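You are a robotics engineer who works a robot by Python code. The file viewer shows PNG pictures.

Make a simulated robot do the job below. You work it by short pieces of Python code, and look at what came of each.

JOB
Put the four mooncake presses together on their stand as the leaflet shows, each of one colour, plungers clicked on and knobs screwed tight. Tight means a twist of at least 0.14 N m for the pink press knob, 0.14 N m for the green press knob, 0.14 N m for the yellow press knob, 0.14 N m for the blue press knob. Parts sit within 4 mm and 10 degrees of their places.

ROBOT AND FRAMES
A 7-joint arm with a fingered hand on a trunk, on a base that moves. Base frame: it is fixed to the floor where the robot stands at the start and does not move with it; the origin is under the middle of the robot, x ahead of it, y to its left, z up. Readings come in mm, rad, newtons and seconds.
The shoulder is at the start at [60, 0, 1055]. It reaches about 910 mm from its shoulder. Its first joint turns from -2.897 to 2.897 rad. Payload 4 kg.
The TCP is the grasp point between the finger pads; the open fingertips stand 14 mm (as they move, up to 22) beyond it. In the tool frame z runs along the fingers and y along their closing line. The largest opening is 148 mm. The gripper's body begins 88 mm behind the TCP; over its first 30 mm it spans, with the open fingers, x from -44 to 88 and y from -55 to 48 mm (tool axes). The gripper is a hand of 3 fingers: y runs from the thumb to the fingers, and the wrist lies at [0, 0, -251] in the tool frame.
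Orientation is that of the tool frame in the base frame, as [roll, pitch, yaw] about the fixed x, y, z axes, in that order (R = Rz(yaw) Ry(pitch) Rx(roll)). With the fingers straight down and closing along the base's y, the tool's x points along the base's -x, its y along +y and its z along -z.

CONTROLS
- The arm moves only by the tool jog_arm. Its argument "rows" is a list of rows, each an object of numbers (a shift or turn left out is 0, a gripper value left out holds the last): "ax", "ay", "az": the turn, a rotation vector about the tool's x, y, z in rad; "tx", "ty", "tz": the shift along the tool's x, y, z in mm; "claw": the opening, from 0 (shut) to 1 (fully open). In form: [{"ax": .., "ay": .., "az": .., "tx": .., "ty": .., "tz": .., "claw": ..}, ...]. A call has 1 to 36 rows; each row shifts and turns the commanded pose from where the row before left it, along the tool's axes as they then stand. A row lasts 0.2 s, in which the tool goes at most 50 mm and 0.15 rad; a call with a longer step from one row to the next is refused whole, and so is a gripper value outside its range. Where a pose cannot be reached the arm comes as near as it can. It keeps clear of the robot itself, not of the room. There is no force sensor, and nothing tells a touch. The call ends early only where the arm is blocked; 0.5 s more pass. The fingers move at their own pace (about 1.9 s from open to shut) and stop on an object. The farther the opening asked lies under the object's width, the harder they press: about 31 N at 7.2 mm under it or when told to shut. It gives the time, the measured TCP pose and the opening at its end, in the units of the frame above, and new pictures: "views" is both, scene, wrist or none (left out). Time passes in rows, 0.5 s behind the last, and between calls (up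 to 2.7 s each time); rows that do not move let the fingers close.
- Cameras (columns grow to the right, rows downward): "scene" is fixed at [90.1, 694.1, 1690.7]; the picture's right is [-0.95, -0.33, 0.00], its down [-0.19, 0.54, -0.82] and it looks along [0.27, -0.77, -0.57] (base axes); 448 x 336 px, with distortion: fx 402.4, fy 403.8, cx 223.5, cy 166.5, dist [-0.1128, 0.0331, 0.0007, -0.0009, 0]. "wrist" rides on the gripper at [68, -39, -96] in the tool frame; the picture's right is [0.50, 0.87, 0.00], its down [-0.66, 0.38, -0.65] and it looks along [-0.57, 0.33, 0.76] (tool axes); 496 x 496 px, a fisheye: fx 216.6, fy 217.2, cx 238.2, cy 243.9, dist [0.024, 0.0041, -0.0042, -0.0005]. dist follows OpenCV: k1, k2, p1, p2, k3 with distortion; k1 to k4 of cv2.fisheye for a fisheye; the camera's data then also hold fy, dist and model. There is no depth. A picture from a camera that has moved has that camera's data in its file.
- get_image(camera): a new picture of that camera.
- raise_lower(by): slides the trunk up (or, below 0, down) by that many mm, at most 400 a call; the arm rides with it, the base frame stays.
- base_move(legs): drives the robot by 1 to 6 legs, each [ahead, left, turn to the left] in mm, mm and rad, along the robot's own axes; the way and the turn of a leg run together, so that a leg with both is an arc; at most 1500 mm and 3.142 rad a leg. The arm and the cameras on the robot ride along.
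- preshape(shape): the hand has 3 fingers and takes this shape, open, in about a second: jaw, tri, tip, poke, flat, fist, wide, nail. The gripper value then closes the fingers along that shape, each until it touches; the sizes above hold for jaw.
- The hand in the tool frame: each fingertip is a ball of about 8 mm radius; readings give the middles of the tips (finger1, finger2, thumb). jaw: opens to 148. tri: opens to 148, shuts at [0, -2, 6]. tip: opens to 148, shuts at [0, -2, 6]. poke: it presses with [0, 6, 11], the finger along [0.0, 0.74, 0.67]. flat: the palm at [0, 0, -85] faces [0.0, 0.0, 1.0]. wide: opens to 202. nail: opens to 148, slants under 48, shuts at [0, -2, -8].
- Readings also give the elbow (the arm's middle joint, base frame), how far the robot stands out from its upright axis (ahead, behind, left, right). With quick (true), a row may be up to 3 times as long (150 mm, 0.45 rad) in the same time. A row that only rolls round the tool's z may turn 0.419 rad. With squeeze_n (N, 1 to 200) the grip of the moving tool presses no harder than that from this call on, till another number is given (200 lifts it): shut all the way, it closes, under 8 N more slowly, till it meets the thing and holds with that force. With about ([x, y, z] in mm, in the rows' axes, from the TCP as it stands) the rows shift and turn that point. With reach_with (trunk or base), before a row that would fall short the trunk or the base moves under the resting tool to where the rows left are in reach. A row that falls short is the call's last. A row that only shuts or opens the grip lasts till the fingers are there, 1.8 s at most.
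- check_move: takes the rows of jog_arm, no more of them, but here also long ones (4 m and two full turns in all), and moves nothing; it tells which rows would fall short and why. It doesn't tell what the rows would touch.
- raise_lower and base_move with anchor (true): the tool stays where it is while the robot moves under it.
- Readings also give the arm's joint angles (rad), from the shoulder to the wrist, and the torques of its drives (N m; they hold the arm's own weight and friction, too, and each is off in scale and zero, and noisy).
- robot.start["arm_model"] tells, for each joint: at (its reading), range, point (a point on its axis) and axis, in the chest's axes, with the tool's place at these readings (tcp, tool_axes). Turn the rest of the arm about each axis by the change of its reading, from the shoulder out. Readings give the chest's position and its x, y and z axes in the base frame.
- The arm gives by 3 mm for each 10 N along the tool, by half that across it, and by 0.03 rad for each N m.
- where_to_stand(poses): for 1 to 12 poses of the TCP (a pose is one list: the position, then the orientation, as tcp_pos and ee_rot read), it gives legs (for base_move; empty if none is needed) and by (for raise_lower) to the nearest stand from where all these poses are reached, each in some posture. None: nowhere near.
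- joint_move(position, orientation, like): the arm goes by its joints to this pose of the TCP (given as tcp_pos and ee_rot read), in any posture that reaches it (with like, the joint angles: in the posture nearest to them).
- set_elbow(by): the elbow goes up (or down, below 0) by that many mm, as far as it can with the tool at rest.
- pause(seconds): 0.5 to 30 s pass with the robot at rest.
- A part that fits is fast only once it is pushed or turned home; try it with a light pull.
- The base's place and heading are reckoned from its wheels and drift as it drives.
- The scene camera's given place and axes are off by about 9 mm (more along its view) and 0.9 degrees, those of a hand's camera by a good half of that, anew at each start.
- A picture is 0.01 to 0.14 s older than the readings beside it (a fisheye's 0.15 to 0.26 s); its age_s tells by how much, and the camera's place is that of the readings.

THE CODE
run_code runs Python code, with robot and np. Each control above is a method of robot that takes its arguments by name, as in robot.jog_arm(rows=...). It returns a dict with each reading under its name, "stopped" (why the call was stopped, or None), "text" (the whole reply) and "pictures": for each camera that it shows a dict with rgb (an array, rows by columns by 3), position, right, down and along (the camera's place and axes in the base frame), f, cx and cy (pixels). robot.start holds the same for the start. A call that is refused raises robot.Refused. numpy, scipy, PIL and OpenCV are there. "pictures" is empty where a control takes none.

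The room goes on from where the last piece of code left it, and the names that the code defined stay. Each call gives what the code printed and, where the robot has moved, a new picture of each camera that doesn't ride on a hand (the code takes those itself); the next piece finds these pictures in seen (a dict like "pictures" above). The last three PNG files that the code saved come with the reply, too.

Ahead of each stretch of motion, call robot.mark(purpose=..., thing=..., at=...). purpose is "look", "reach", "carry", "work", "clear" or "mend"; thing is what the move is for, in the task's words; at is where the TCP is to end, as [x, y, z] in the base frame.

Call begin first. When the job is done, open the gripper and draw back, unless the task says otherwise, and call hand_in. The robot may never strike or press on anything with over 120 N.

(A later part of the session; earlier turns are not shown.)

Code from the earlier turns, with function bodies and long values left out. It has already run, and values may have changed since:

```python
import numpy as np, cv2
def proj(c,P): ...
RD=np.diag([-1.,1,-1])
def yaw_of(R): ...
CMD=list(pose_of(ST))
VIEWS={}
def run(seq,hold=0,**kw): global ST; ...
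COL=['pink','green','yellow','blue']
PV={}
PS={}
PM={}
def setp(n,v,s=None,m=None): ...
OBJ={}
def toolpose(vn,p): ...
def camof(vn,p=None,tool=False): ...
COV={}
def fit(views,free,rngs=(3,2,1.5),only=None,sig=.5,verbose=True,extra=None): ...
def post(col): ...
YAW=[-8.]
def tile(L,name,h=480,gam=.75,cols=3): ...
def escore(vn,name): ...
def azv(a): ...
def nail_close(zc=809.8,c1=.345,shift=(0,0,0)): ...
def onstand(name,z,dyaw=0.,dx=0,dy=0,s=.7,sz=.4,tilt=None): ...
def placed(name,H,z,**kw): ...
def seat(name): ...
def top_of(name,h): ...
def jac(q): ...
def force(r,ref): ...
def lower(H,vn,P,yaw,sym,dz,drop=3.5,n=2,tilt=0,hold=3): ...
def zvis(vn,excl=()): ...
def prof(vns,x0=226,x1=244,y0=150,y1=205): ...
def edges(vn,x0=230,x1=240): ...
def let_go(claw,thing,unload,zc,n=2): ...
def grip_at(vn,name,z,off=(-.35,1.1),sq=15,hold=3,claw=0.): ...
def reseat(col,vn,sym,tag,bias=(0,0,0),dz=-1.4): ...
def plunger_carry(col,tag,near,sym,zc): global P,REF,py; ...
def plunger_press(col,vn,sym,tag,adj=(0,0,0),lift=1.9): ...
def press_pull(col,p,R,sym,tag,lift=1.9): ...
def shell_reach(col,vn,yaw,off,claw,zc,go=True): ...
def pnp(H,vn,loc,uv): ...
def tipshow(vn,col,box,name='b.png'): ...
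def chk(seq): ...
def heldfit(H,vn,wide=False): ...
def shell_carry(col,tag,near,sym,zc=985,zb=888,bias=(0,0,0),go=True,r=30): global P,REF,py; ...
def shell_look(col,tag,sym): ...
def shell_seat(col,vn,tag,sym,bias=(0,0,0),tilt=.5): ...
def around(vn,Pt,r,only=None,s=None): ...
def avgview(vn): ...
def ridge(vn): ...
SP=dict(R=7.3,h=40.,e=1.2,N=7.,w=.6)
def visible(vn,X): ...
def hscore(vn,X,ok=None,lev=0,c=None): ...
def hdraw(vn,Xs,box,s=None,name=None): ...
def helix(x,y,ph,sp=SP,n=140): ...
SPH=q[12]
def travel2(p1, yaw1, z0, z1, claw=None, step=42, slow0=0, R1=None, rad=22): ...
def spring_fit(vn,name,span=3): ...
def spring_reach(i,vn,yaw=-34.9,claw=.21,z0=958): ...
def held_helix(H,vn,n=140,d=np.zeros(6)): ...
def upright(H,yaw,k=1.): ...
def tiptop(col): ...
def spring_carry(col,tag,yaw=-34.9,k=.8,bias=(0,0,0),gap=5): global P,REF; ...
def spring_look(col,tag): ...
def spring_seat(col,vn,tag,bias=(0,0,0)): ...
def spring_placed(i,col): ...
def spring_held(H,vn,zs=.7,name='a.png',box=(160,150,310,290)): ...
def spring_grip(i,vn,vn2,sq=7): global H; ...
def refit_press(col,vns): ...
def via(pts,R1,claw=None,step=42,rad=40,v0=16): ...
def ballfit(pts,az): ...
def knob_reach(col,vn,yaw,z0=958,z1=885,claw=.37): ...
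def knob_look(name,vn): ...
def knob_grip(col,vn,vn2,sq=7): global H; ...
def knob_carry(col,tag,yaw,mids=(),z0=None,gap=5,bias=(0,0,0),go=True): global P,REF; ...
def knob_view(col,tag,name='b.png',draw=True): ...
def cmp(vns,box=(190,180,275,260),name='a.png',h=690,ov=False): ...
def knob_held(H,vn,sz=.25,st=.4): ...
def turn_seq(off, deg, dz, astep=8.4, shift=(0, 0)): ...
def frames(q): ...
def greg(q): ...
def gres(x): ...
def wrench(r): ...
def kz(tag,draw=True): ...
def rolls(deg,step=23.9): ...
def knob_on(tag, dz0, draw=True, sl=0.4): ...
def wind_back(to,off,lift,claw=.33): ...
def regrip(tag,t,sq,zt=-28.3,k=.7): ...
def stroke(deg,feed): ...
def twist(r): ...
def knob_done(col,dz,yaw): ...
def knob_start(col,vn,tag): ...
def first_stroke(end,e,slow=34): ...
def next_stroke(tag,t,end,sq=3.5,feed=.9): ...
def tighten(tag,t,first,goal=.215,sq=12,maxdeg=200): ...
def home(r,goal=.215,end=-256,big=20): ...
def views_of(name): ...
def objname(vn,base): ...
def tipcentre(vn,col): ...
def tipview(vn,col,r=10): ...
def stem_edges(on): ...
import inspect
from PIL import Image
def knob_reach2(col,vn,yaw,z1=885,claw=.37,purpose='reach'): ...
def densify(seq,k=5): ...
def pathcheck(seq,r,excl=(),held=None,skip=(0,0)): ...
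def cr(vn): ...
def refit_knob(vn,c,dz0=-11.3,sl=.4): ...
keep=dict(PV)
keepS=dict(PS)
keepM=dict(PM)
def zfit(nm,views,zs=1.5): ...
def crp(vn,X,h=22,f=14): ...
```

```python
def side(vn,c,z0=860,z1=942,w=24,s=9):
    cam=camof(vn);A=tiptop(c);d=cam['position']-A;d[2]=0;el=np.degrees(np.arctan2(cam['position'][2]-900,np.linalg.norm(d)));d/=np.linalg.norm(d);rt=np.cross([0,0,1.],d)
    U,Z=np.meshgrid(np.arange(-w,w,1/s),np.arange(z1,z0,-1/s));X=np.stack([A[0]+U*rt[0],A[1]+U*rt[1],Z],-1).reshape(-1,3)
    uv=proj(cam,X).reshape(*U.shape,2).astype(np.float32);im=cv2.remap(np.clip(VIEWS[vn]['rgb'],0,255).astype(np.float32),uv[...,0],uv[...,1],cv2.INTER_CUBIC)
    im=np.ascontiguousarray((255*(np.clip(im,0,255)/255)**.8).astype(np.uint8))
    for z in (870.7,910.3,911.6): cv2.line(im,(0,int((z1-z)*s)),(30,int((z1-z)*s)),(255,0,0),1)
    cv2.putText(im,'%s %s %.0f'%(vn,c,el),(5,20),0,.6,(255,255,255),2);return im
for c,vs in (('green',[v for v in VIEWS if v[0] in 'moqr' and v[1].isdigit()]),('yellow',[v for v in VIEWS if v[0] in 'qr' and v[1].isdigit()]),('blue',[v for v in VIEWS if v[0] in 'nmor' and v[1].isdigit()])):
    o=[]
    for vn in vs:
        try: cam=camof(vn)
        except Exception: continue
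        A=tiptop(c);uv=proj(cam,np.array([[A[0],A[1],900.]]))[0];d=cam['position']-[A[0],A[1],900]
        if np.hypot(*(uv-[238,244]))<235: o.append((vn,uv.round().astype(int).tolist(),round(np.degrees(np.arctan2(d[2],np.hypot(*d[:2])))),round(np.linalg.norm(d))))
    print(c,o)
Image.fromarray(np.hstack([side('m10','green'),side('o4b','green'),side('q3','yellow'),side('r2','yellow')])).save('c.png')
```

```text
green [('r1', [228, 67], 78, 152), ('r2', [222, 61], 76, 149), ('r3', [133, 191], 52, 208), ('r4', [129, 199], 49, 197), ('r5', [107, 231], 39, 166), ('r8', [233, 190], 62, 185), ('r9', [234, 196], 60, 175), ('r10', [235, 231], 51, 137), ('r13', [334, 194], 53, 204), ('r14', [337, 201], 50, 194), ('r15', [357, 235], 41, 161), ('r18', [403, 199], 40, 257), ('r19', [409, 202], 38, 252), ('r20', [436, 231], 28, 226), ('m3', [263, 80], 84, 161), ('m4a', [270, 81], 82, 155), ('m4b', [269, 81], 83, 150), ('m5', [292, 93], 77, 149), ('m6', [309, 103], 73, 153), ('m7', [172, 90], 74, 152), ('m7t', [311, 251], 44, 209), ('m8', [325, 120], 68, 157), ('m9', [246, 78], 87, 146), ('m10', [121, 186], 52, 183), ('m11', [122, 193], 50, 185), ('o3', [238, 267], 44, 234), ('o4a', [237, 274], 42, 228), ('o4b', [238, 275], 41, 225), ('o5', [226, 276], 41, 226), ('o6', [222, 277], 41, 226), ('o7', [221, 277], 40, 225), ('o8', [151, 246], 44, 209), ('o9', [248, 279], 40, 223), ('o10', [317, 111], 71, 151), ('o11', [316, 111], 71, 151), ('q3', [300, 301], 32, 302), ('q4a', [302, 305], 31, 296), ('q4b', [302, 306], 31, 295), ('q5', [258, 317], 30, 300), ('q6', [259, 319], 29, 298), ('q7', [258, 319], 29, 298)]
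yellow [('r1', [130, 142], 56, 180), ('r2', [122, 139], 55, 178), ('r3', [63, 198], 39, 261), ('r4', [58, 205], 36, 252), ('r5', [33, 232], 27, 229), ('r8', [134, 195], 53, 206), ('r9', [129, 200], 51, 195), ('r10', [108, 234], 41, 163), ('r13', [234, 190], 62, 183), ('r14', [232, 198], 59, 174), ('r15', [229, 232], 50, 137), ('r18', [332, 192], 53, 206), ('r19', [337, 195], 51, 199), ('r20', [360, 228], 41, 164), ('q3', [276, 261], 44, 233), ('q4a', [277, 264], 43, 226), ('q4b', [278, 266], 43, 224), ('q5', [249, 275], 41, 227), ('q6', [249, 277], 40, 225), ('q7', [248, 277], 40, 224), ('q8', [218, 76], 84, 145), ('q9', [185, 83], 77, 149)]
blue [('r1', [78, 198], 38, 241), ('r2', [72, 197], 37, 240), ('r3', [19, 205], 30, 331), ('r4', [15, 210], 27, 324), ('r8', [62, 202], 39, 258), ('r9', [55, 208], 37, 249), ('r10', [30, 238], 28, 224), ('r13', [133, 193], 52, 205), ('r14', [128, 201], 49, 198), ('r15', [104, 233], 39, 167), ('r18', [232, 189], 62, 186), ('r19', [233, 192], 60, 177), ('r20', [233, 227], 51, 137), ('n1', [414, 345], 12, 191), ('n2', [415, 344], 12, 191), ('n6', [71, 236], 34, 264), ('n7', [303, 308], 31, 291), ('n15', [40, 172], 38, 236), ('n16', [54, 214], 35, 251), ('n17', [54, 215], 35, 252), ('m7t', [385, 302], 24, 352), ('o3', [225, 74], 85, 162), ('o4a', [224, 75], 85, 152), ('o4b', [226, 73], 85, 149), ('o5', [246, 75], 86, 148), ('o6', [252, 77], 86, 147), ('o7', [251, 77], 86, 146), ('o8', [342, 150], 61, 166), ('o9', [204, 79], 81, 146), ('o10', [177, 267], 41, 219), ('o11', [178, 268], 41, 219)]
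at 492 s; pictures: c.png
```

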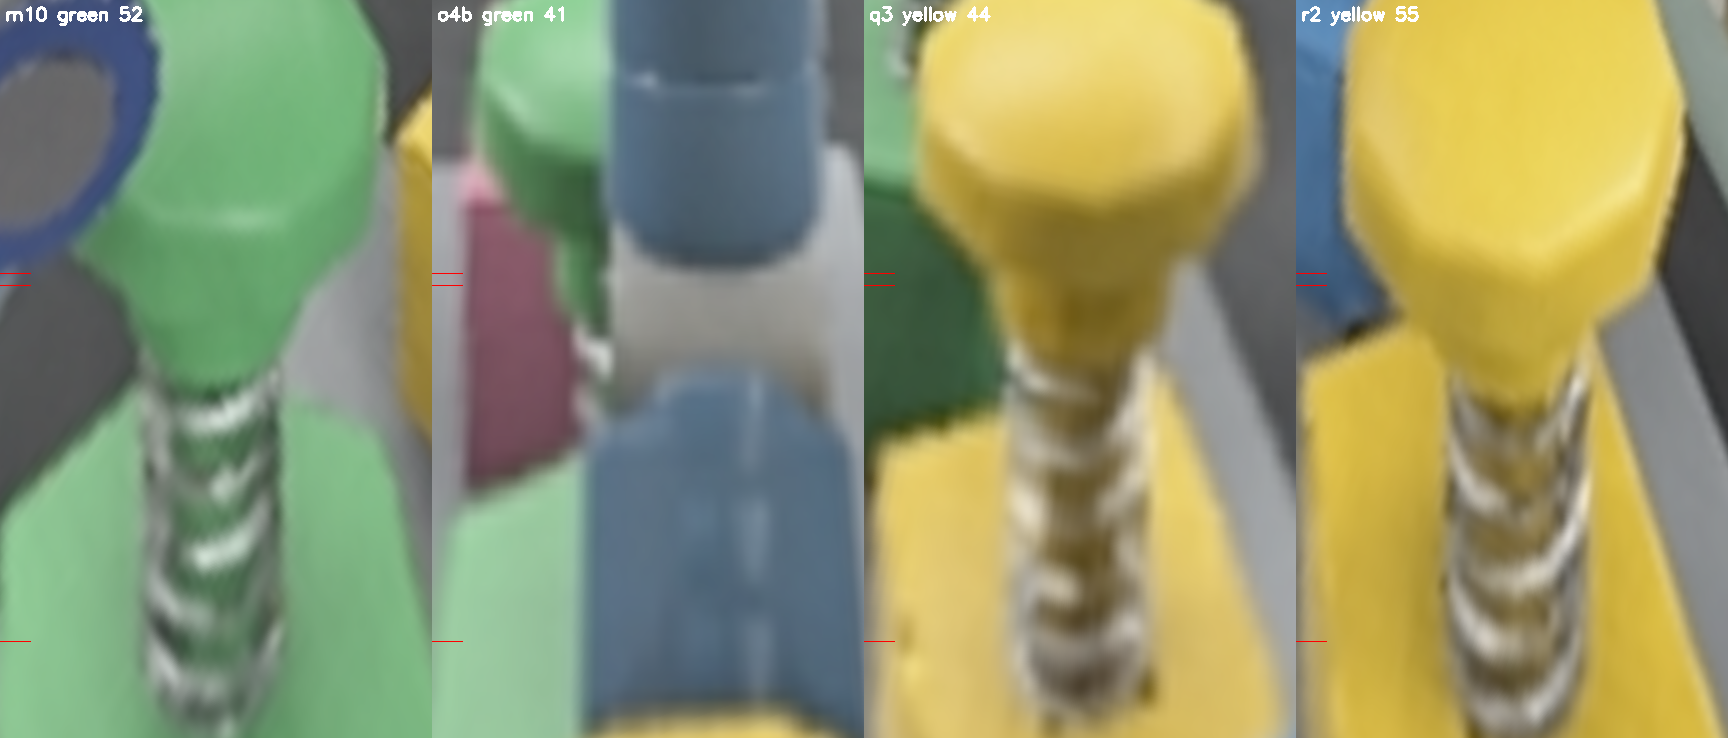

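```python
robot.mark(purpose='work',thing='blue knob',at=list(CMD[0]))
stem_edges(False)
for d in (8,4,4,4,4):
    r=run(rolls(d));tw=twist(r);ft=np.array(r['fingertips'])
    print('>> tool %.1f twist %.2f skew %.1f'%(YAW[0],tw,np.degrees(np.arctan2(ft[0,1]-ft[1,1],ft[0,0]-ft[1,0]))),wrench(r).round(2))
    if tw<-.14: break
r=robot.pause(seconds=.5);ST=r;print('twist',twist(r))
e,t=knob_on('q10',-11.6)
```

```text
t 492.9 tcp [ 420.2 -437.5  940.6] err [1.41  1.937 0.065] yaw -135.71 rerr [0.067 0.145 0.29 ] w 33.1 q [0.202, 0.082, -0.175, 2.248, 0.019, 0.817, 0.403] tau [0.02, -6.87, 1.09, -5.13, 0.05, -0.01, 0.35] chest [60.2, -319.8, 1055.6]
>> tool -136.0 twist 0.24 skew -0.1 [-0.72  0.21  0.03  0.24]
t 493.6 tcp [ 420.2 -437.2  941. ] err [1.41  2.237 0.465] yaw -131.64 rerr [-0.014 -0.187  0.357] w 32.3 q [0.208, 0.077, -0.171, 2.253, 0.021, 0.81, 0.332] tau [0.54, -7.07, 0.83, -4.92, -0.08, 0.16, 0.25] chest [60.3, -319.8, 1055.6]
>> tool -132.0 twist 0.14 skew 1.9 [ 0.28  0.65 -0.82  0.16]
t 494.3 tcp [ 419.2 -438.4  942.1] err [0.41  1.037 1.565] yaw -128.15 rerr [-0.047 -0.152 -0.147] w 33.2 q [0.209, 0.077, -0.166, 2.251, 0.019, 0.812, 0.272] tau [0.1, -7.24, 1.02, -5.12, -0.15, 0.18, 0.16] chest [60.3, -319.8, 1055.6]
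>> tool -128.0 twist 0.05 skew 1.8 [ 0.24  0.4  -1.47  0.06]
t 495.0 tcp [ 418.5 -438.2  940.8] err [-0.29   1.237  0.265] yaw -124.14 rerr [-0.004 -0.108 -0.137] w 33.3 q [0.213, 0.077, -0.164, 2.253, 0.017, 0.812, 0.202] tau [-0.39, -7.38, 1.37, -4.41, -0.13, 0.06, 0.08] chest [60.2, -319.8, 1055.6]
>> tool -124.0 twist -0.03 skew 2.2 [-0.29 -0.1  -0.11 -0.03]
t 495.6 tcp [ 418.7 -438.3  940.8] err [-0.09   1.137  0.265] yaw -119.90 rerr [-0.124 -0.1    0.103] w 33.5 q [0.216, 0.077, -0.159, 2.253, 0.017, 0.812, 0.131] tau [0.26, -6.92, 1.44, -4.62, -0.16, 0.17, 0.11] chest [60.2, -319.8, 1055.6]
>> tool -120.0 twist 0.00 skew 1.0 [ 0.15  0.23 -0.04  0.01]
twist -0.05
q10 n 537 med|r| 0.22; 
KNOB score 0.35 in tool [  0.27   0.18 -28.86] vs tip [ -0.    -0.17 -11.85] world yaw 17.1 tool yaw -120.0 cmd-vis [-0.36 -1.24 -0.13] W [-0.1   0.05  0.17 -0.02]
at 496 s; pictures: scene, b.png
```

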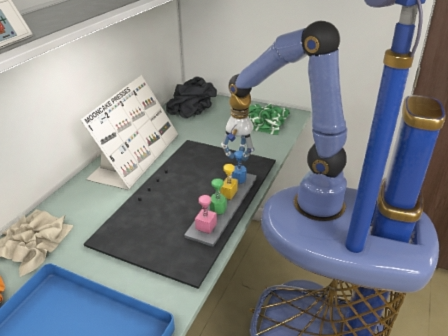

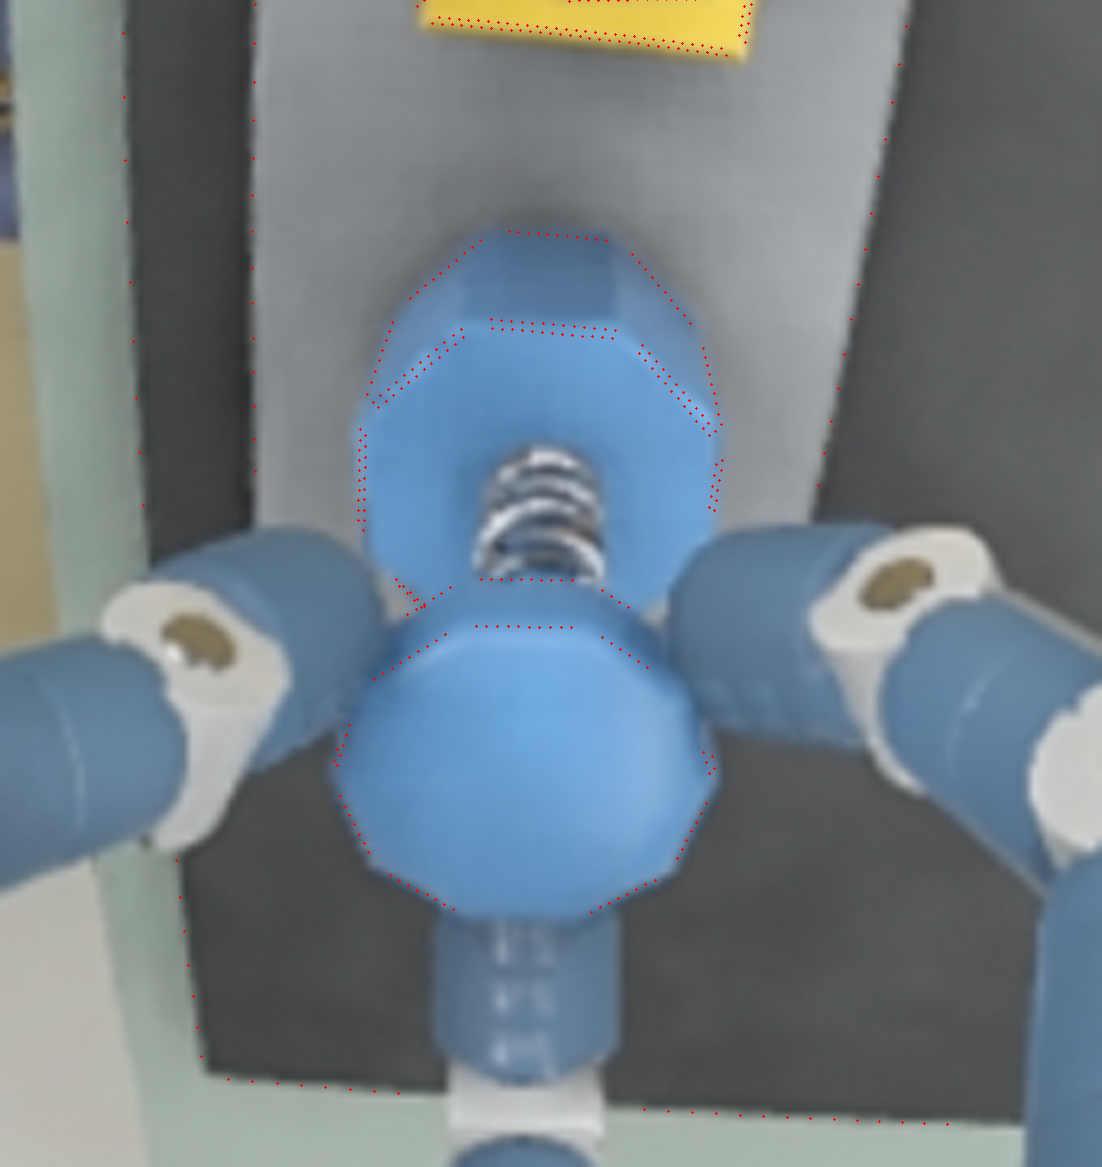

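```python
def shell_yaw(vn,c):
    nm='shell '+c;k0={k:(PV[k],PM[k],PS.get(k)) for k in PV if k.startswith(nm+'.')};best=[]
    for y in (-8,-4,0,4,8):
        for k,(v,m,s) in k0.items(): PV[k]=v
        setp(nm+'.yaw',y,8);setp(nm+'.x',k0[nm+'.x'][0],.5);setp(nm+'.y',k0[nm+'.y'][0],.5)
        fit([vn],[nm+'.x',nm+'.y',nm+'.yaw'],rngs=(2,1.5,1.2),only=[nm],verbose=False);best.append((round(escore(vn,nm),2),round(float(PV[nm+'.yaw']),1),round(float(PV[nm+'.x']),2),round(float(PV[nm+'.y']),2)))
    for k,(v,m,s) in k0.items():
        PV[k]=v;PM[k]=m
        if s is not None: PS[k]=s
    best.sort();return best[0]
for vn in ('q3','q4b','q5','q6','q7','q8','q9','q10'): print(vn,shell_yaw(vn,'blue'))
for vn in ('n9','n11','n13','n14','n15','n16','n17','m3','m9','o10','r2'): print(vn,shell_yaw(vn,'green'))
```

```text
q3 (0.5, -1.1, -0.06, -135.5)
q4b (0.59, -0.6, -0.3, -135.24)
q5 (0.55, -5.7, -0.05, -134.93)
q6 (0.55, -6.1, -0.02, -135.2)
q7 (0.53, -6.7, -0.12, -135.1)
q8 (0.5, -6.5, -0.17, -135.0)
q9 (0.52, -6.5, -0.24, -134.98)
q10 (0.52, 6.2, -0.14, -135.01)
n9 (9, -8.0, 0.11, 45.38)
n11 (9, -8.0, 0.11, 45.38)
n13 (9, -8.0, 0.11, 45.38)
n14 (9, -8.0, 0.11, 45.38)
n15 (9, -8.0, 0.11, 45.38)
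n16 (9, -8.0, 0.11, 45.38)
n17 (0.54, -4.3, 0.1, 45.39)
m3 (0.51, -4.1, 0.14, 45.22)
m9 (0.52, -3.7, 0.2, 45.12)
o10 (0.53, -4.4, 0.22, 45.15)
r2 (0.57, 1.8, -0.07, 45.3)
at 496 s; pictures: none, as the robot has not moved
```

```python
for d in (4,3,3):
    r=run(rolls(d));tw=twist(r);ft=np.array(r['fingertips'])
    print('>> tool %.1f twist %.2f skew %.1f'%(YAW[0],tw,np.degrees(np.arctan2(ft[0,1]-ft[1,1],ft[0,0]-ft[1,0]))),wrench(r).round(2))
    if tw<-.14: break
r=robot.pause(seconds=.5);ST=r;print('twist',twist(r))
e,t=knob_on('q11',-11.6);print(shell_yaw('q11','blue'))
```

```text
t 496.6 tcp [ 418.7 -438.2  940.8] err [-0.09   1.237  0.265] yaw -115.83 rerr [ 0.115 -0.157  0.171] w 33.0 q [0.222, 0.077, -0.155, 2.253, 0.017, 0.81, 0.059] tau [0.27, -7.0, 1.45, -4.3, -0.1, 0.13, 0.1] chest [60.2, -319.8, 1055.6]
>> tool -116.0 twist -0.01 skew -1.2 [-0.    0.06  0.5   0.  ]
t 497.2 tcp [ 418.7 -438.3  940.8] err [-0.09   1.137  0.265] yaw -112.96 rerr [ 0.092 -0.076  0.036] w 33.0 q [0.223, 0.077, -0.154, 2.253, 0.017, 0.81, 0.009] tau [-0.07, -6.62, 1.25, -4.4, -0.1, 0.17, 0.09] chest [60.2, -319.8, 1055.6]
>> tool -113.0 twist -0.02 skew -1.2 [ 0.02 -0.05  0.86 -0.01]
t 497.8 tcp [ 418.7 -438.2  940.6] err [-0.09   1.237  0.065] yaw -110.16 rerr [-0.051 -0.14  -0.156] w 33.5 q [0.225, 0.077, -0.15, 2.253, 0.016, 0.81, -0.04] tau [0.03, -6.37, 1.28, -4.58, -0.13, 0.12, 0.05] chest [60.2, -319.8, 1055.6]
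>> tool -110.0 twist -0.06 skew -1.8 [-0.19  0.14  1.22 -0.05]
twist 0.0
q11 n 608 med|r| 0.30; 
KNOB score 0.28 in tool [  0.06   0.25 -28.84] vs tip [  0.32  -0.08 -11.99] world yaw 27.0 tool yaw -110.0 cmd-vis [-0.48 -1.16  0.02] W [-0.14  0.08  0.5   0.01]
(0.54, 5.1, -0.08, -135.13)
at 498 s; pictures: scene, b.png
```

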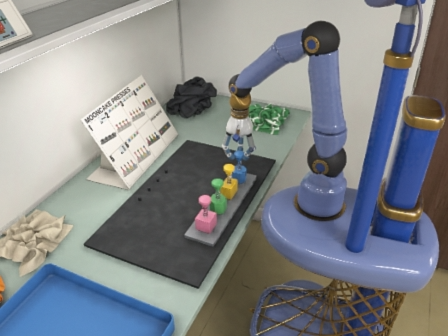

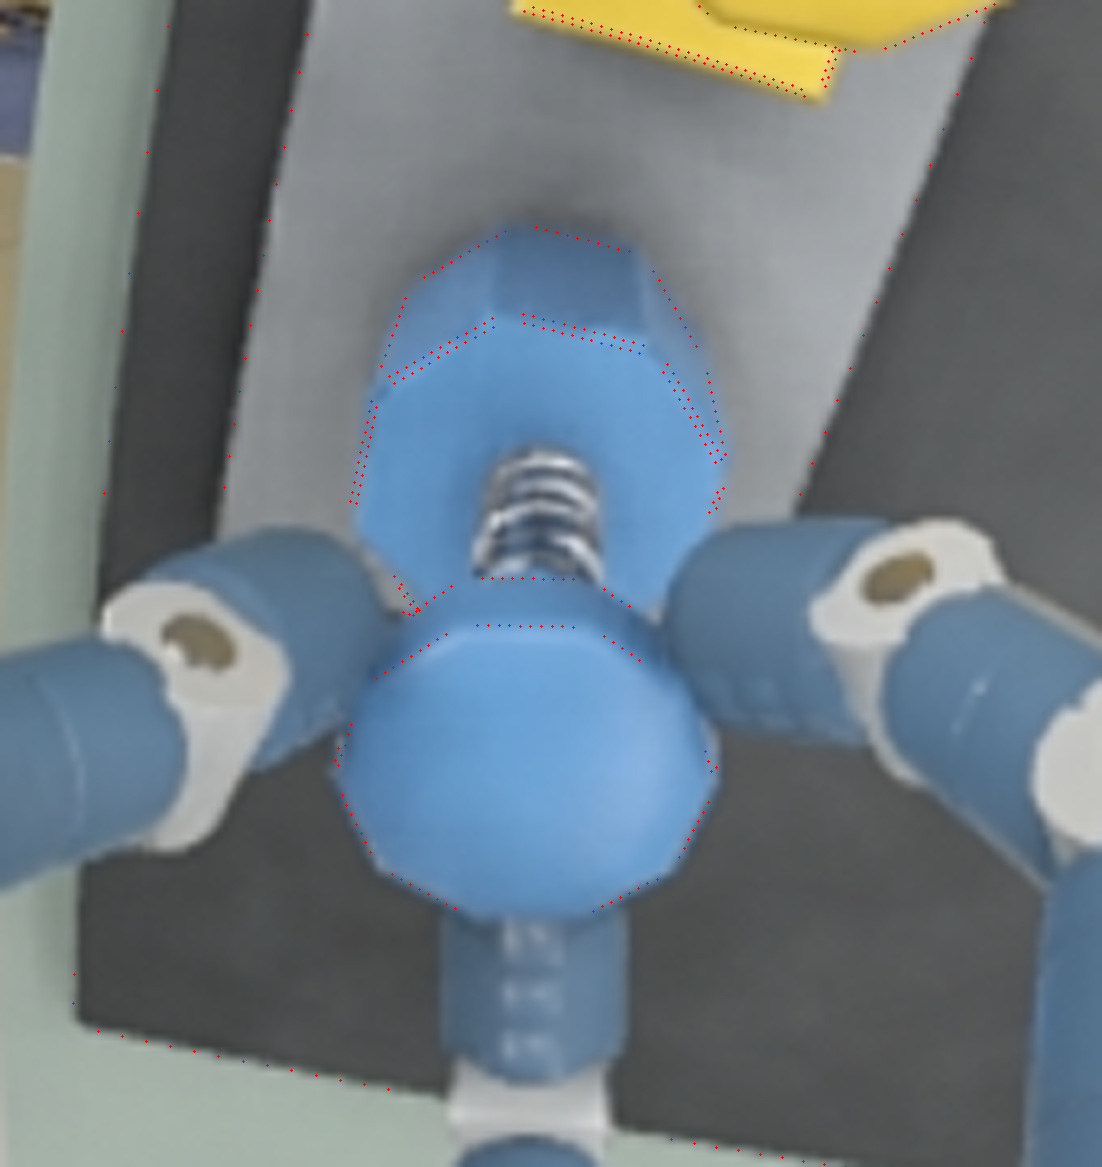

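```python
for d in (4,4,4):
    r=run(rolls(d));tw=twist(r);ft=np.array(r['fingertips'])
    print('>> tool %.1f twist %.2f skew %.1f'%(YAW[0],tw,np.degrees(np.arctan2(ft[0,1]-ft[1,1],ft[0,0]-ft[1,0]))),wrench(r).round(2))
    if tw<-.14: break
r=robot.pause(seconds=.5);ST=r;print('twist',twist(r))
e,t=knob_on('q12',-11.6);print(shell_yaw('q12','blue'))
```

```text
t 498.9 tcp [ 418.7 -438.1  940.6] err [-0.09   1.337  0.065] yaw -106.15 rerr [-0.08  -0.072 -0.146] w 33.5 q [0.229, 0.077, -0.147, 2.253, 0.016, 0.81, -0.108] tau [-0.09, -6.56, 1.23, -4.27, -0.14, 0.21, 0.06] chest [60.2, -319.8, 1055.6]
>> tool -106.0 twist -0.05 skew -1.4 [ 0.21 -0.02  1.03 -0.04]
t 499.5 tcp [ 418.9 -437.8  940.6] err [0.11  1.637 0.065] yaw -102.02 rerr [-0.019 -0.089 -0.02 ] w 33.2 q [0.232, 0.077, -0.141, 2.253, 0.014, 0.812, -0.175] tau [0.14, -6.24, 1.33, -4.47, -0.42, 0.15, -0.06] chest [60.3, -319.7, 1055.6]
>> tool -102.0 twist -0.17 skew 3.5 [ 0.23  0.91  1.5  -0.17]
twist -0.19
q12 n 711 med|r| 0.30; 
KNOB score 0.31 in tool [  0.56  -0.1  -28.59] vs tip [  0.01  -0.25 -11.49] world yaw 29.4 tool yaw -102.0 cmd-vis [-0.59 -1.35 -0.22] W [ 0.48  0.62  0.86 -0.17]
(0.53, 4.9, -0.18, -135.25)
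at 500 s; pictures: scene, b.png
```

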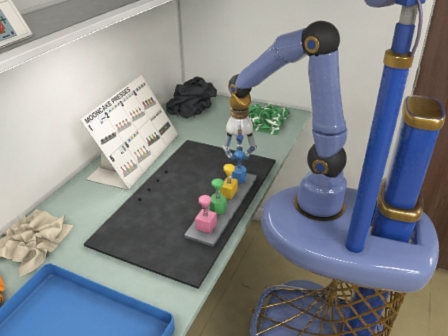

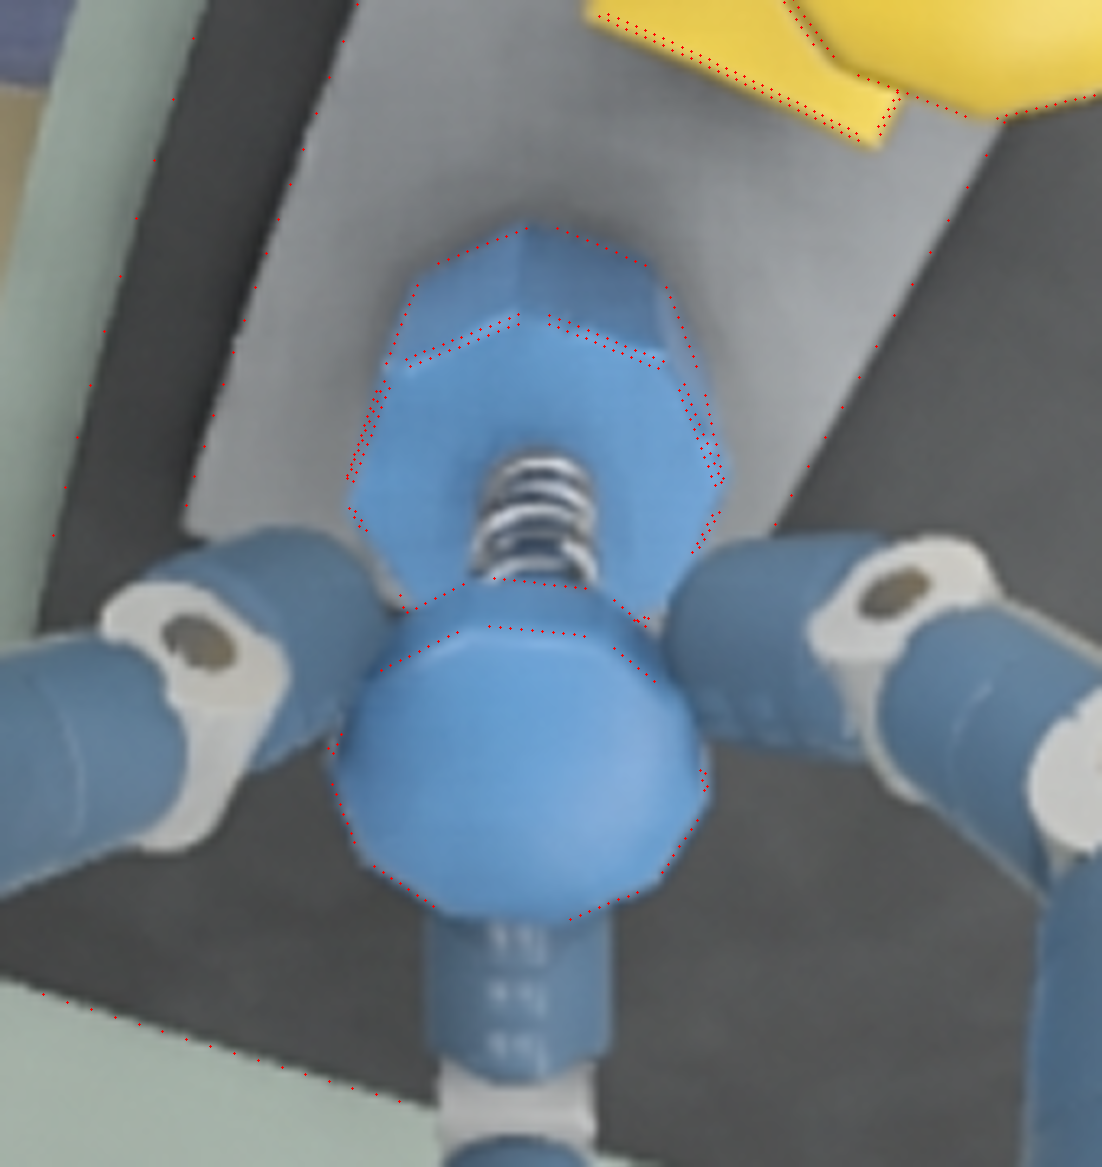

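```python
r=run(rolls(-36));print('>> twist %.2f'%twist(r),wrench(r).round(2))
for k in range(3):
    if twist(r)>.22: break
    r=run(rolls(-3.5));print('>> twist %.2f'%twist(r),wrench(r).round(2))
r=robot.pause(seconds=.5);ST=r;print('twist',twist(r),YAW)
e,t=knob_on('q13',-11.6);print(shell_yaw('q13','blue'))
```

```text
t 501.0 tcp [ 418.5 -437.7  940.9] err [-0.29   1.737  0.365] yaw -137.95 rerr [ 0.128 -0.193  0.055] w 33.1 q [0.201, 0.075, -0.18, 2.257, 0.023, 0.808, 0.44] tau [-0.67, -6.35, 1.65, -4.71, 0.0, 0.09, 0.18] chest [60.0, -319.9, 1055.6]
>> twist 0.07 [-0.62 -0.65  1.09  0.06]
t 501.7 tcp [ 418.7 -437.9  940.8] err [-0.09   1.537  0.265] yaw -140.92 rerr [ 0.045 -0.111  0.576] w 33.1 q [0.197, 0.079, -0.182, 2.253, 0.021, 0.812, 0.492] tau [-0.29, -6.9, 1.71, -5.07, 0.45, -0.25, 0.28] chest [59.9, -320.0, 1055.6]
>> twist 0.17 [-2.27 -1.29  0.99  0.19]
t 502.4 tcp [ 418.7 -437.8  940.9] err [-0.09   1.637  0.365] yaw -144.42 rerr [ 0.094 -0.074  0.581] w 32.9 q [0.195, 0.079, -0.185, 2.251, 0.023, 0.815, 0.552] tau [-0.44, -6.86, 1.77, -5.37, 0.52, -0.3, 0.45] chest [59.9, -319.9, 1055.6]
>> twist 0.34 [-2.56 -1.33  0.8   0.34]
twist 0.29000000000000004 [-145.0]
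q13 n 672 med|r| 0.24; 
KNOB score 0.31 in tool [ -0.95   0.76 -29.29] vs tip [  0.58  -0.08 -11.67] world yaw 5.6 tool yaw -145.0 cmd-vis [ 0.2  -0.96 -0.74] W [-2.31 -0.99  0.99  0.3 ]
(0.49, -6.1, -0.16, -134.98)
at 503 s; pictures: scene, b.png
```

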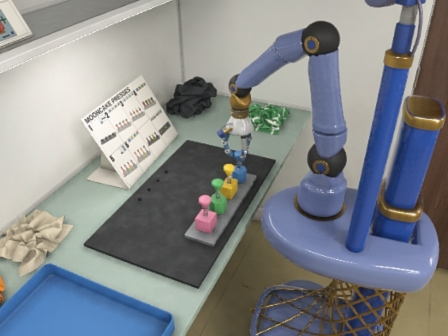

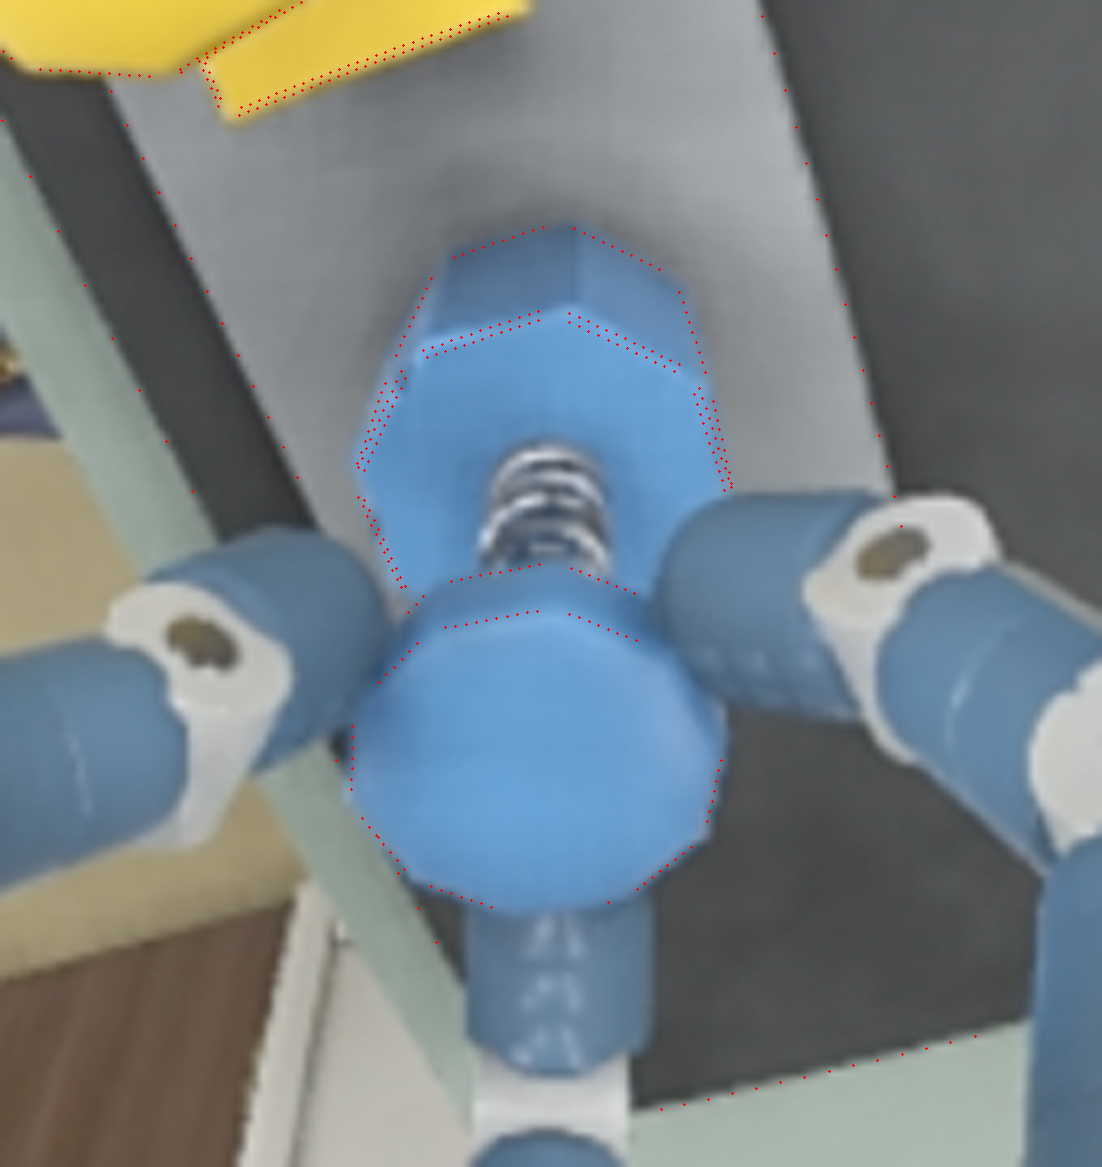

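```python
r=run(rolls(20.5),hold=1);print('>> twist %.2f'%twist(r),wrench(r).round(2),YAW)
e,t=knob_on('q14',-11.6);print(shell_yaw('q14','blue'))
L=[cv2.resize(np.clip(VIEWS[vn]['rgb'],0,255).astype(np.uint8)[180:265,190:275],None,fx=6,fy=6,interpolation=cv2.INTER_CUBIC) for vn in ('n13','n14','n15','n16','n17','n12')]
tile(L,'c.png',h=560)
```

```text
t 503.8 tcp [ 419.3 -436.8  941.5] err [0.51  2.637 0.965] yaw -124.37 rerr [-0.066  0.004  0.134] w 32.4 q [0.209, 0.079, -0.162, 2.25, 0.017, 0.813, 0.213] tau [0.53, -5.75, 0.58, -3.8, -0.35, 0.21, 0.11] chest [60.2, -319.6, 1055.6]
>> twist 0.00 [0.75 1.42 3.21 0.02] [-124.5]
q14 n 567 med|r| 0.20; 
KNOB score 0.32 in tool [  2.51   0.14 -28.52] vs tip [ -0.34  -0.59 -11.49] world yaw 4.7 tool yaw -124.5 cmd-vis [-1.34 -2.66 -0.16] W [0.75 1.42 3.21 0.02]
(0.52, -6.2, -0.32, -135.14)
at 504 s; pictures: scene, b.png, c.png
```

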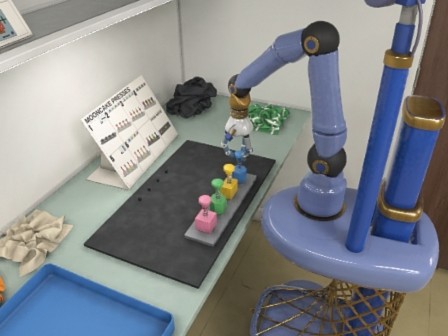

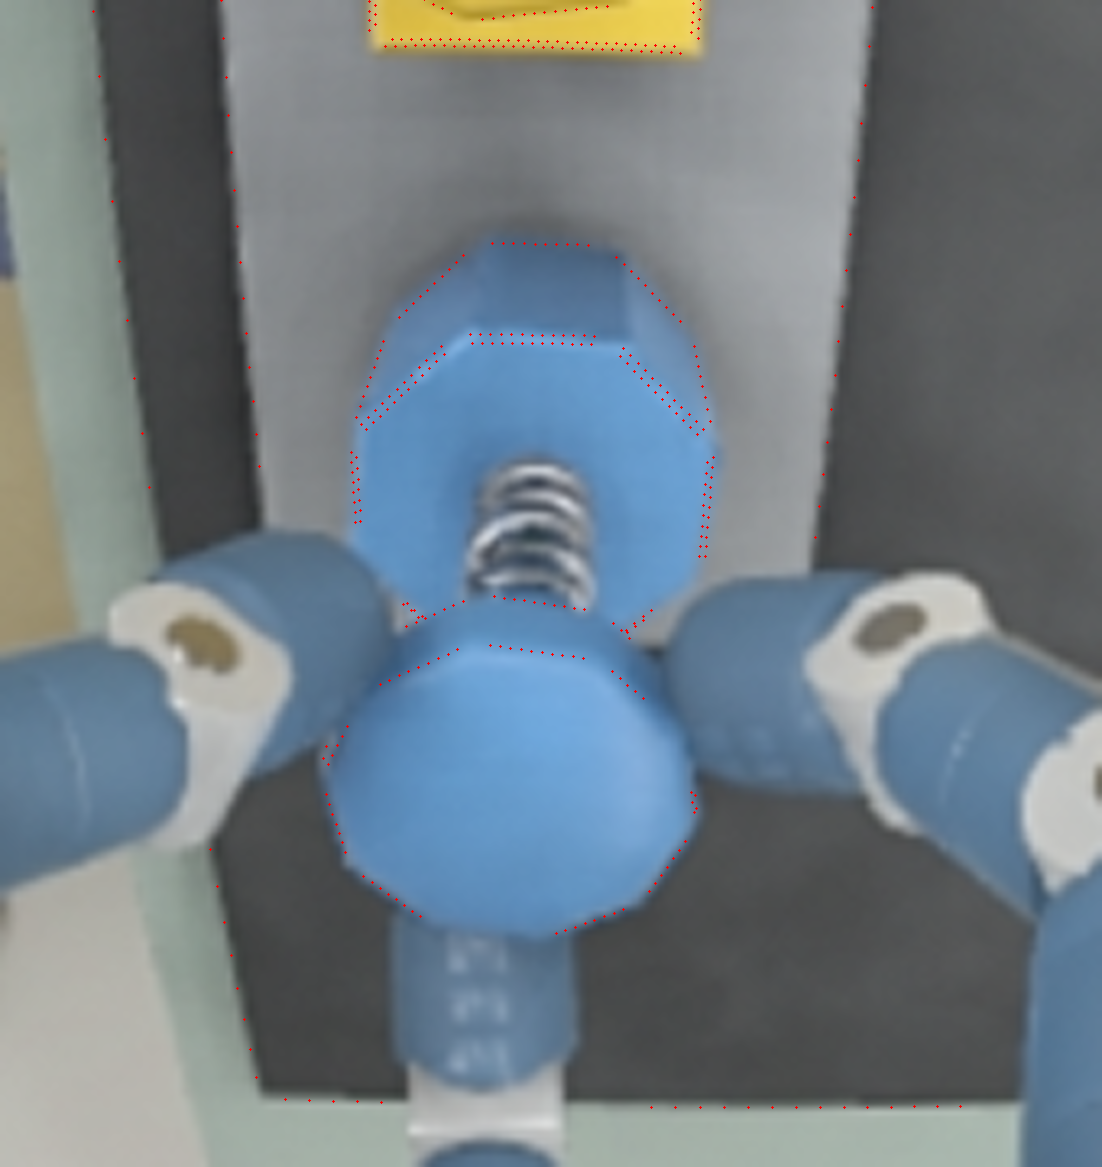

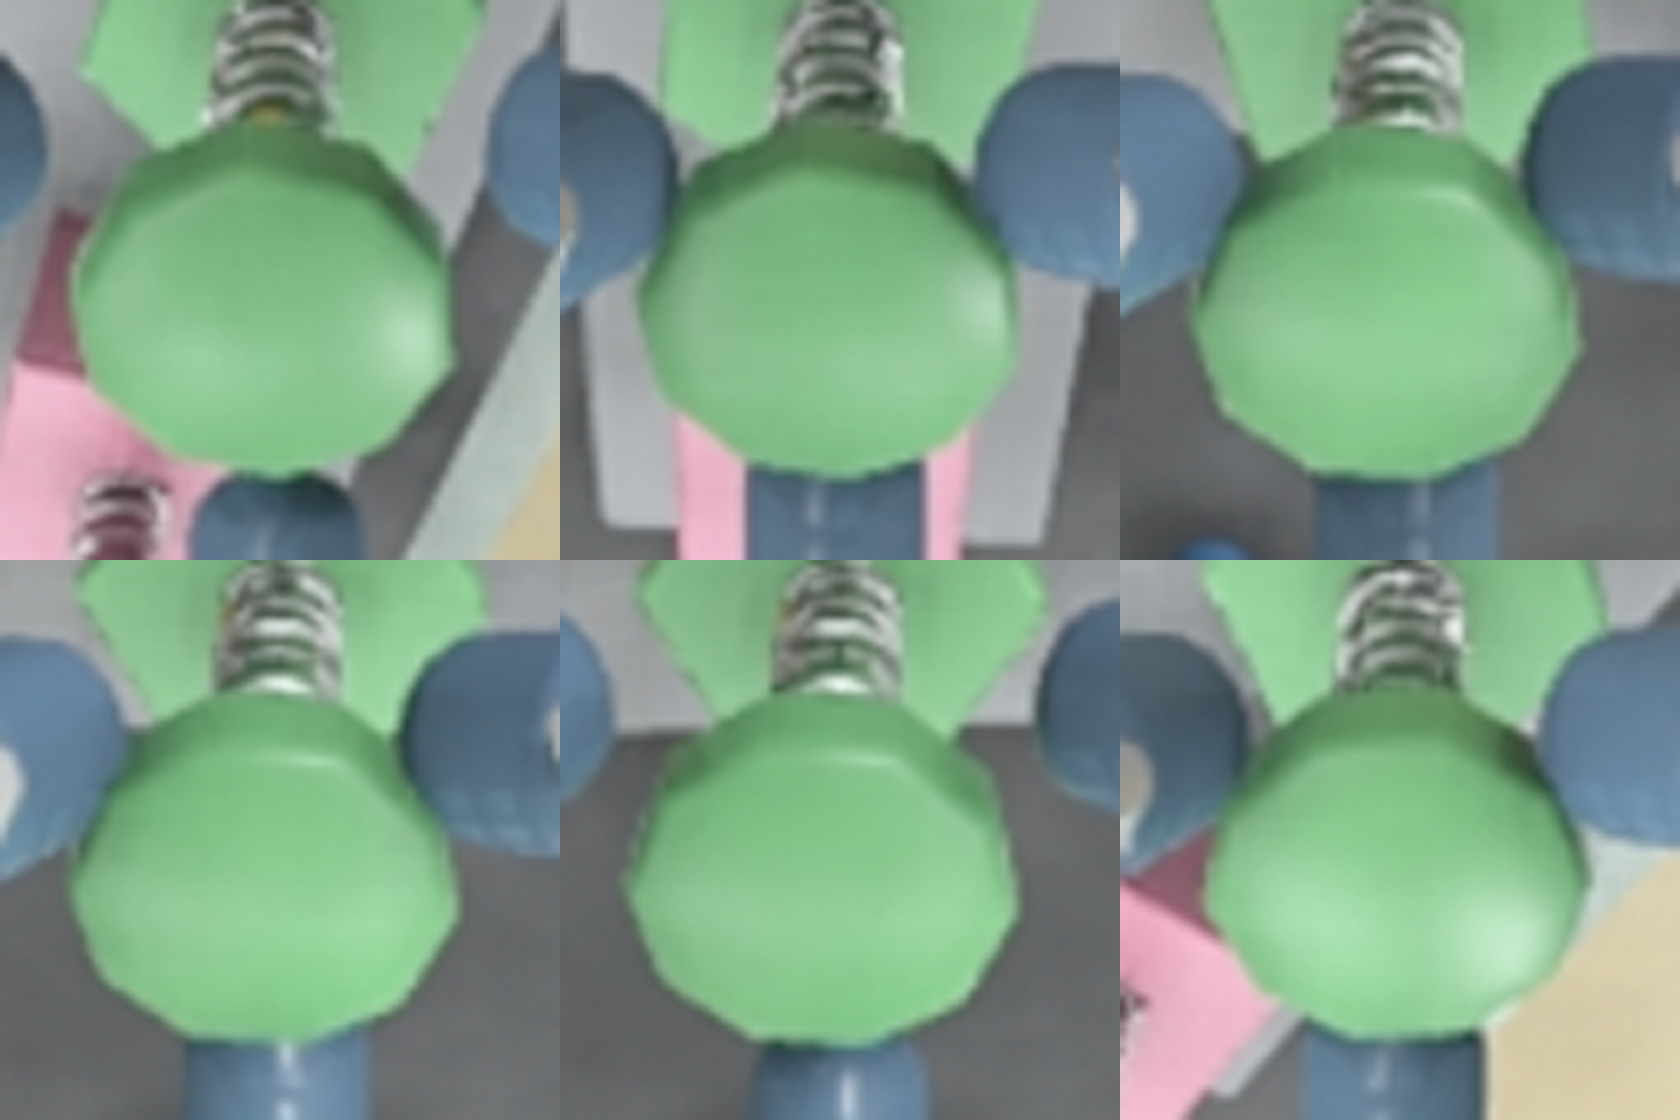

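```python
print(ST['fingertips'])
Image.fromarray(np.hstack([side('r10','pink',z0=856,z1=935),side('r15','green',z0=856,z1=935),side('r20','yellow',z0=856,z1=935),side('r20','green',z0=856,z1=935)])).save('c.png')
Image.fromarray(np.hstack([side('r18','green',z0=856,z1=935),side('r13','pink',z0=856,z1=935),side('n1','blue',z0=856,z1=935),side('n6','blue',z0=856,z1=935)])).save('d.png')
print(SP,SPH)
```

```text
[[16.3, 13.9, 5.4], [-25.0, 8.5, 6.7], [0.1, -24.2, 6.8]]
{'R': 7.35, 'h': np.float64(39.57593913139786), 'e': np.float64(0.0001462822046043987), 'N': 7, 'w': 0.6, 'a': np.float64(0.7937875744061452)} 0.03594491156958311
at 504 s; pictures: c.png, d.png
```

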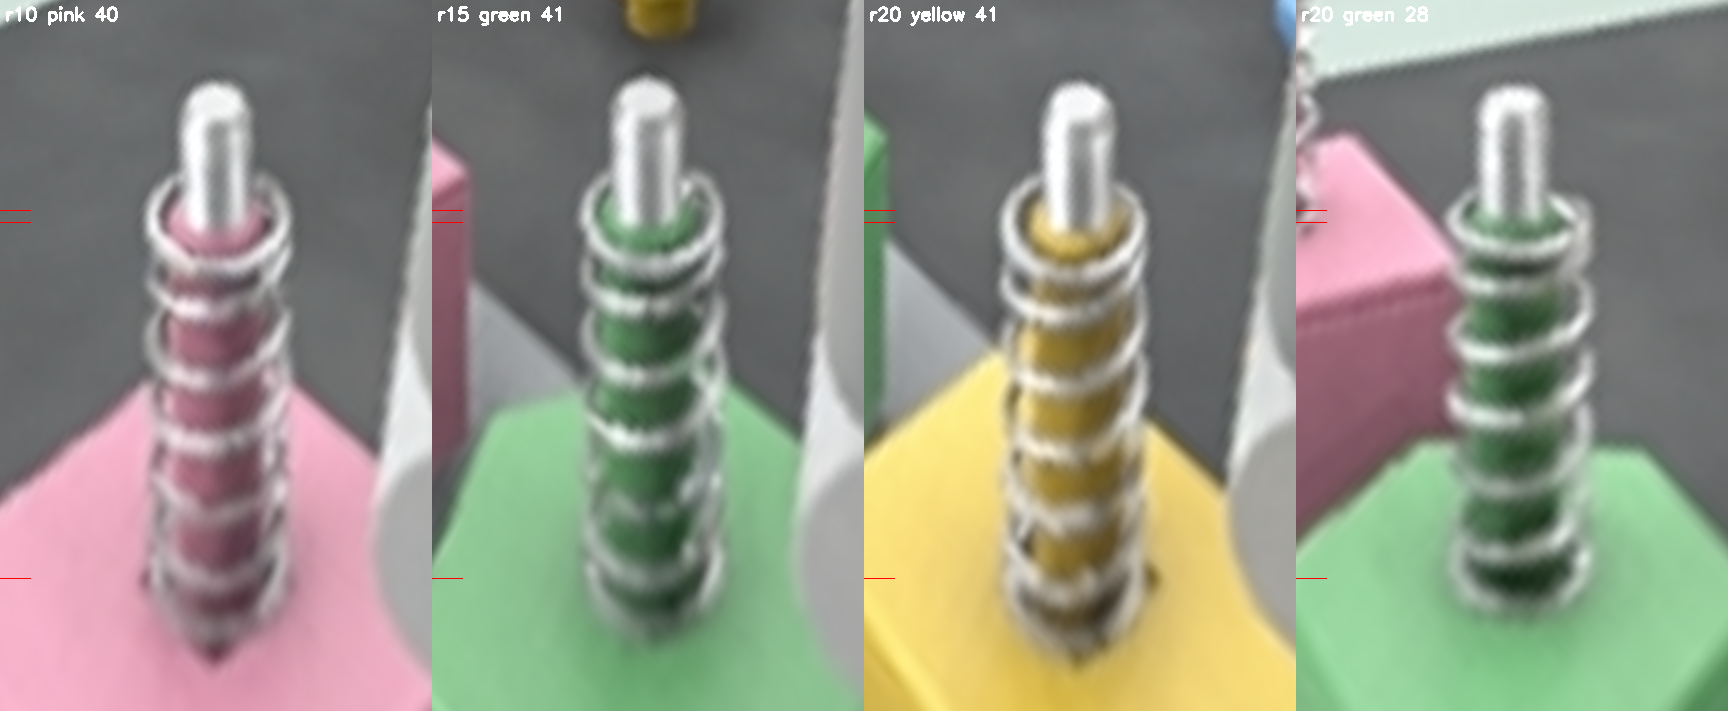

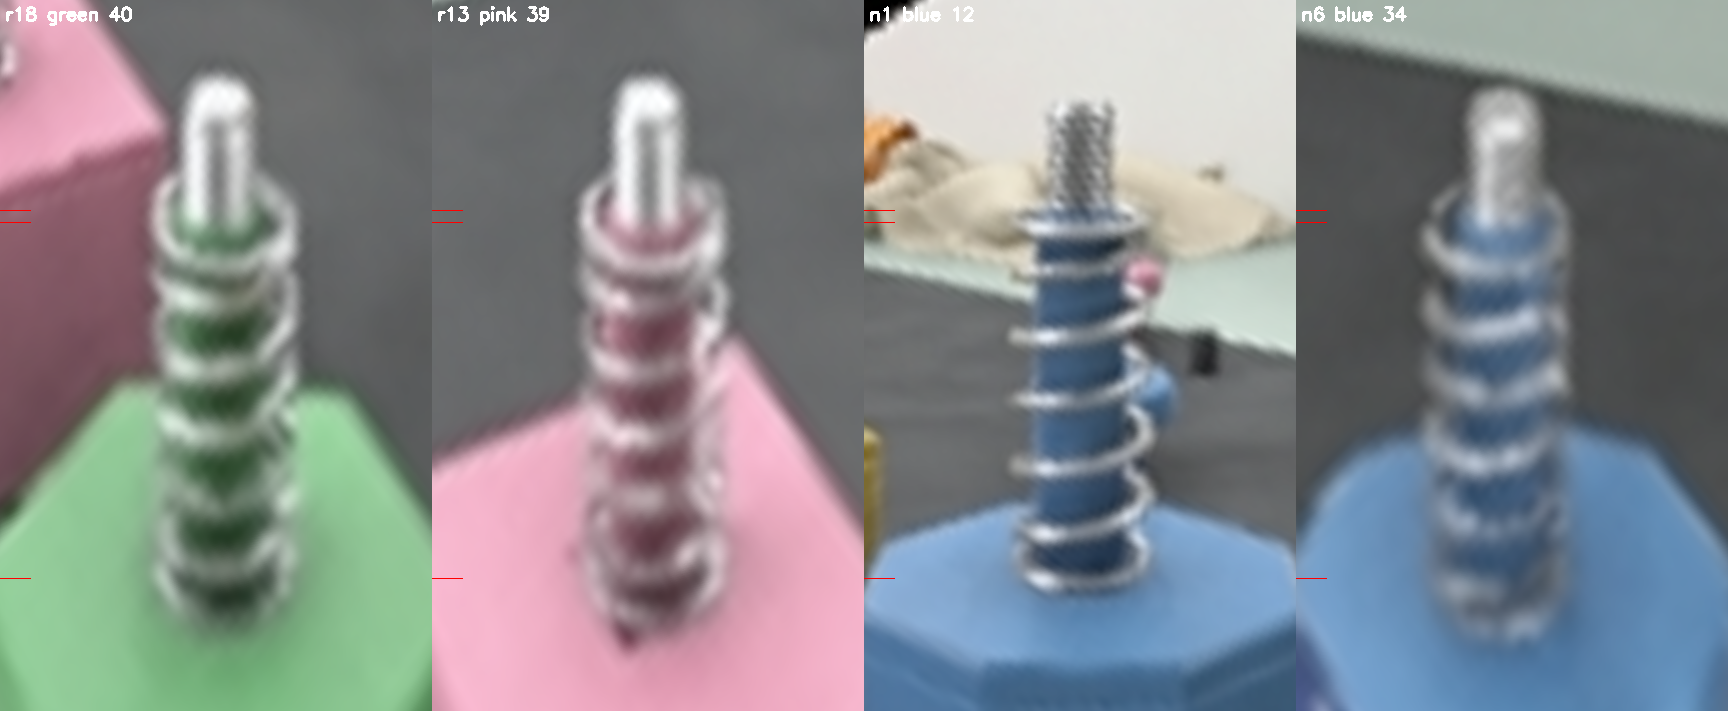

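```python
r=run(rolls(6),hold=1);print('>> twist %.2f'%twist(r),wrench(r).round(2),YAW,r['fingertips'])
e,t=knob_on('q15',-11.6);print(shell_yaw('q15','blue'))
```

```text
t 504.7 tcp [ 419.6 -437.2  942.1] err [0.81  2.237 1.565] yaw -118.41 rerr [-0.245  0.029  0.093] w 32.4 q [0.215, 0.079, -0.157, 2.251, 0.012, 0.812, 0.112] tau [0.15, -6.01, 1.18, -3.83, -0.1, -0.02, 0.06] chest [60.0, -319.7, 1055.6]
>> twist -0.05 [-0.58  0.35  3.65 -0.03] [-118.5] [[19.9, 13.3, 4.3], [-23.1, 10.7, 6.7], [0.1, -24.2, 6.8]]
q15 n 572 med|r| 0.24; 
KNOB score 0.31 in tool [  1.46   0.12 -28.59] vs tip [ -0.06  -0.65 -11.38] world yaw 14.4 tool yaw -118.5 cmd-vis [-0.94 -1.89 -0.32] W [-0.58  0.35  3.65 -0.03]
(0.52, 2.2, -0.25, -135.35)
at 505 s; pictures: scene, b.png
```

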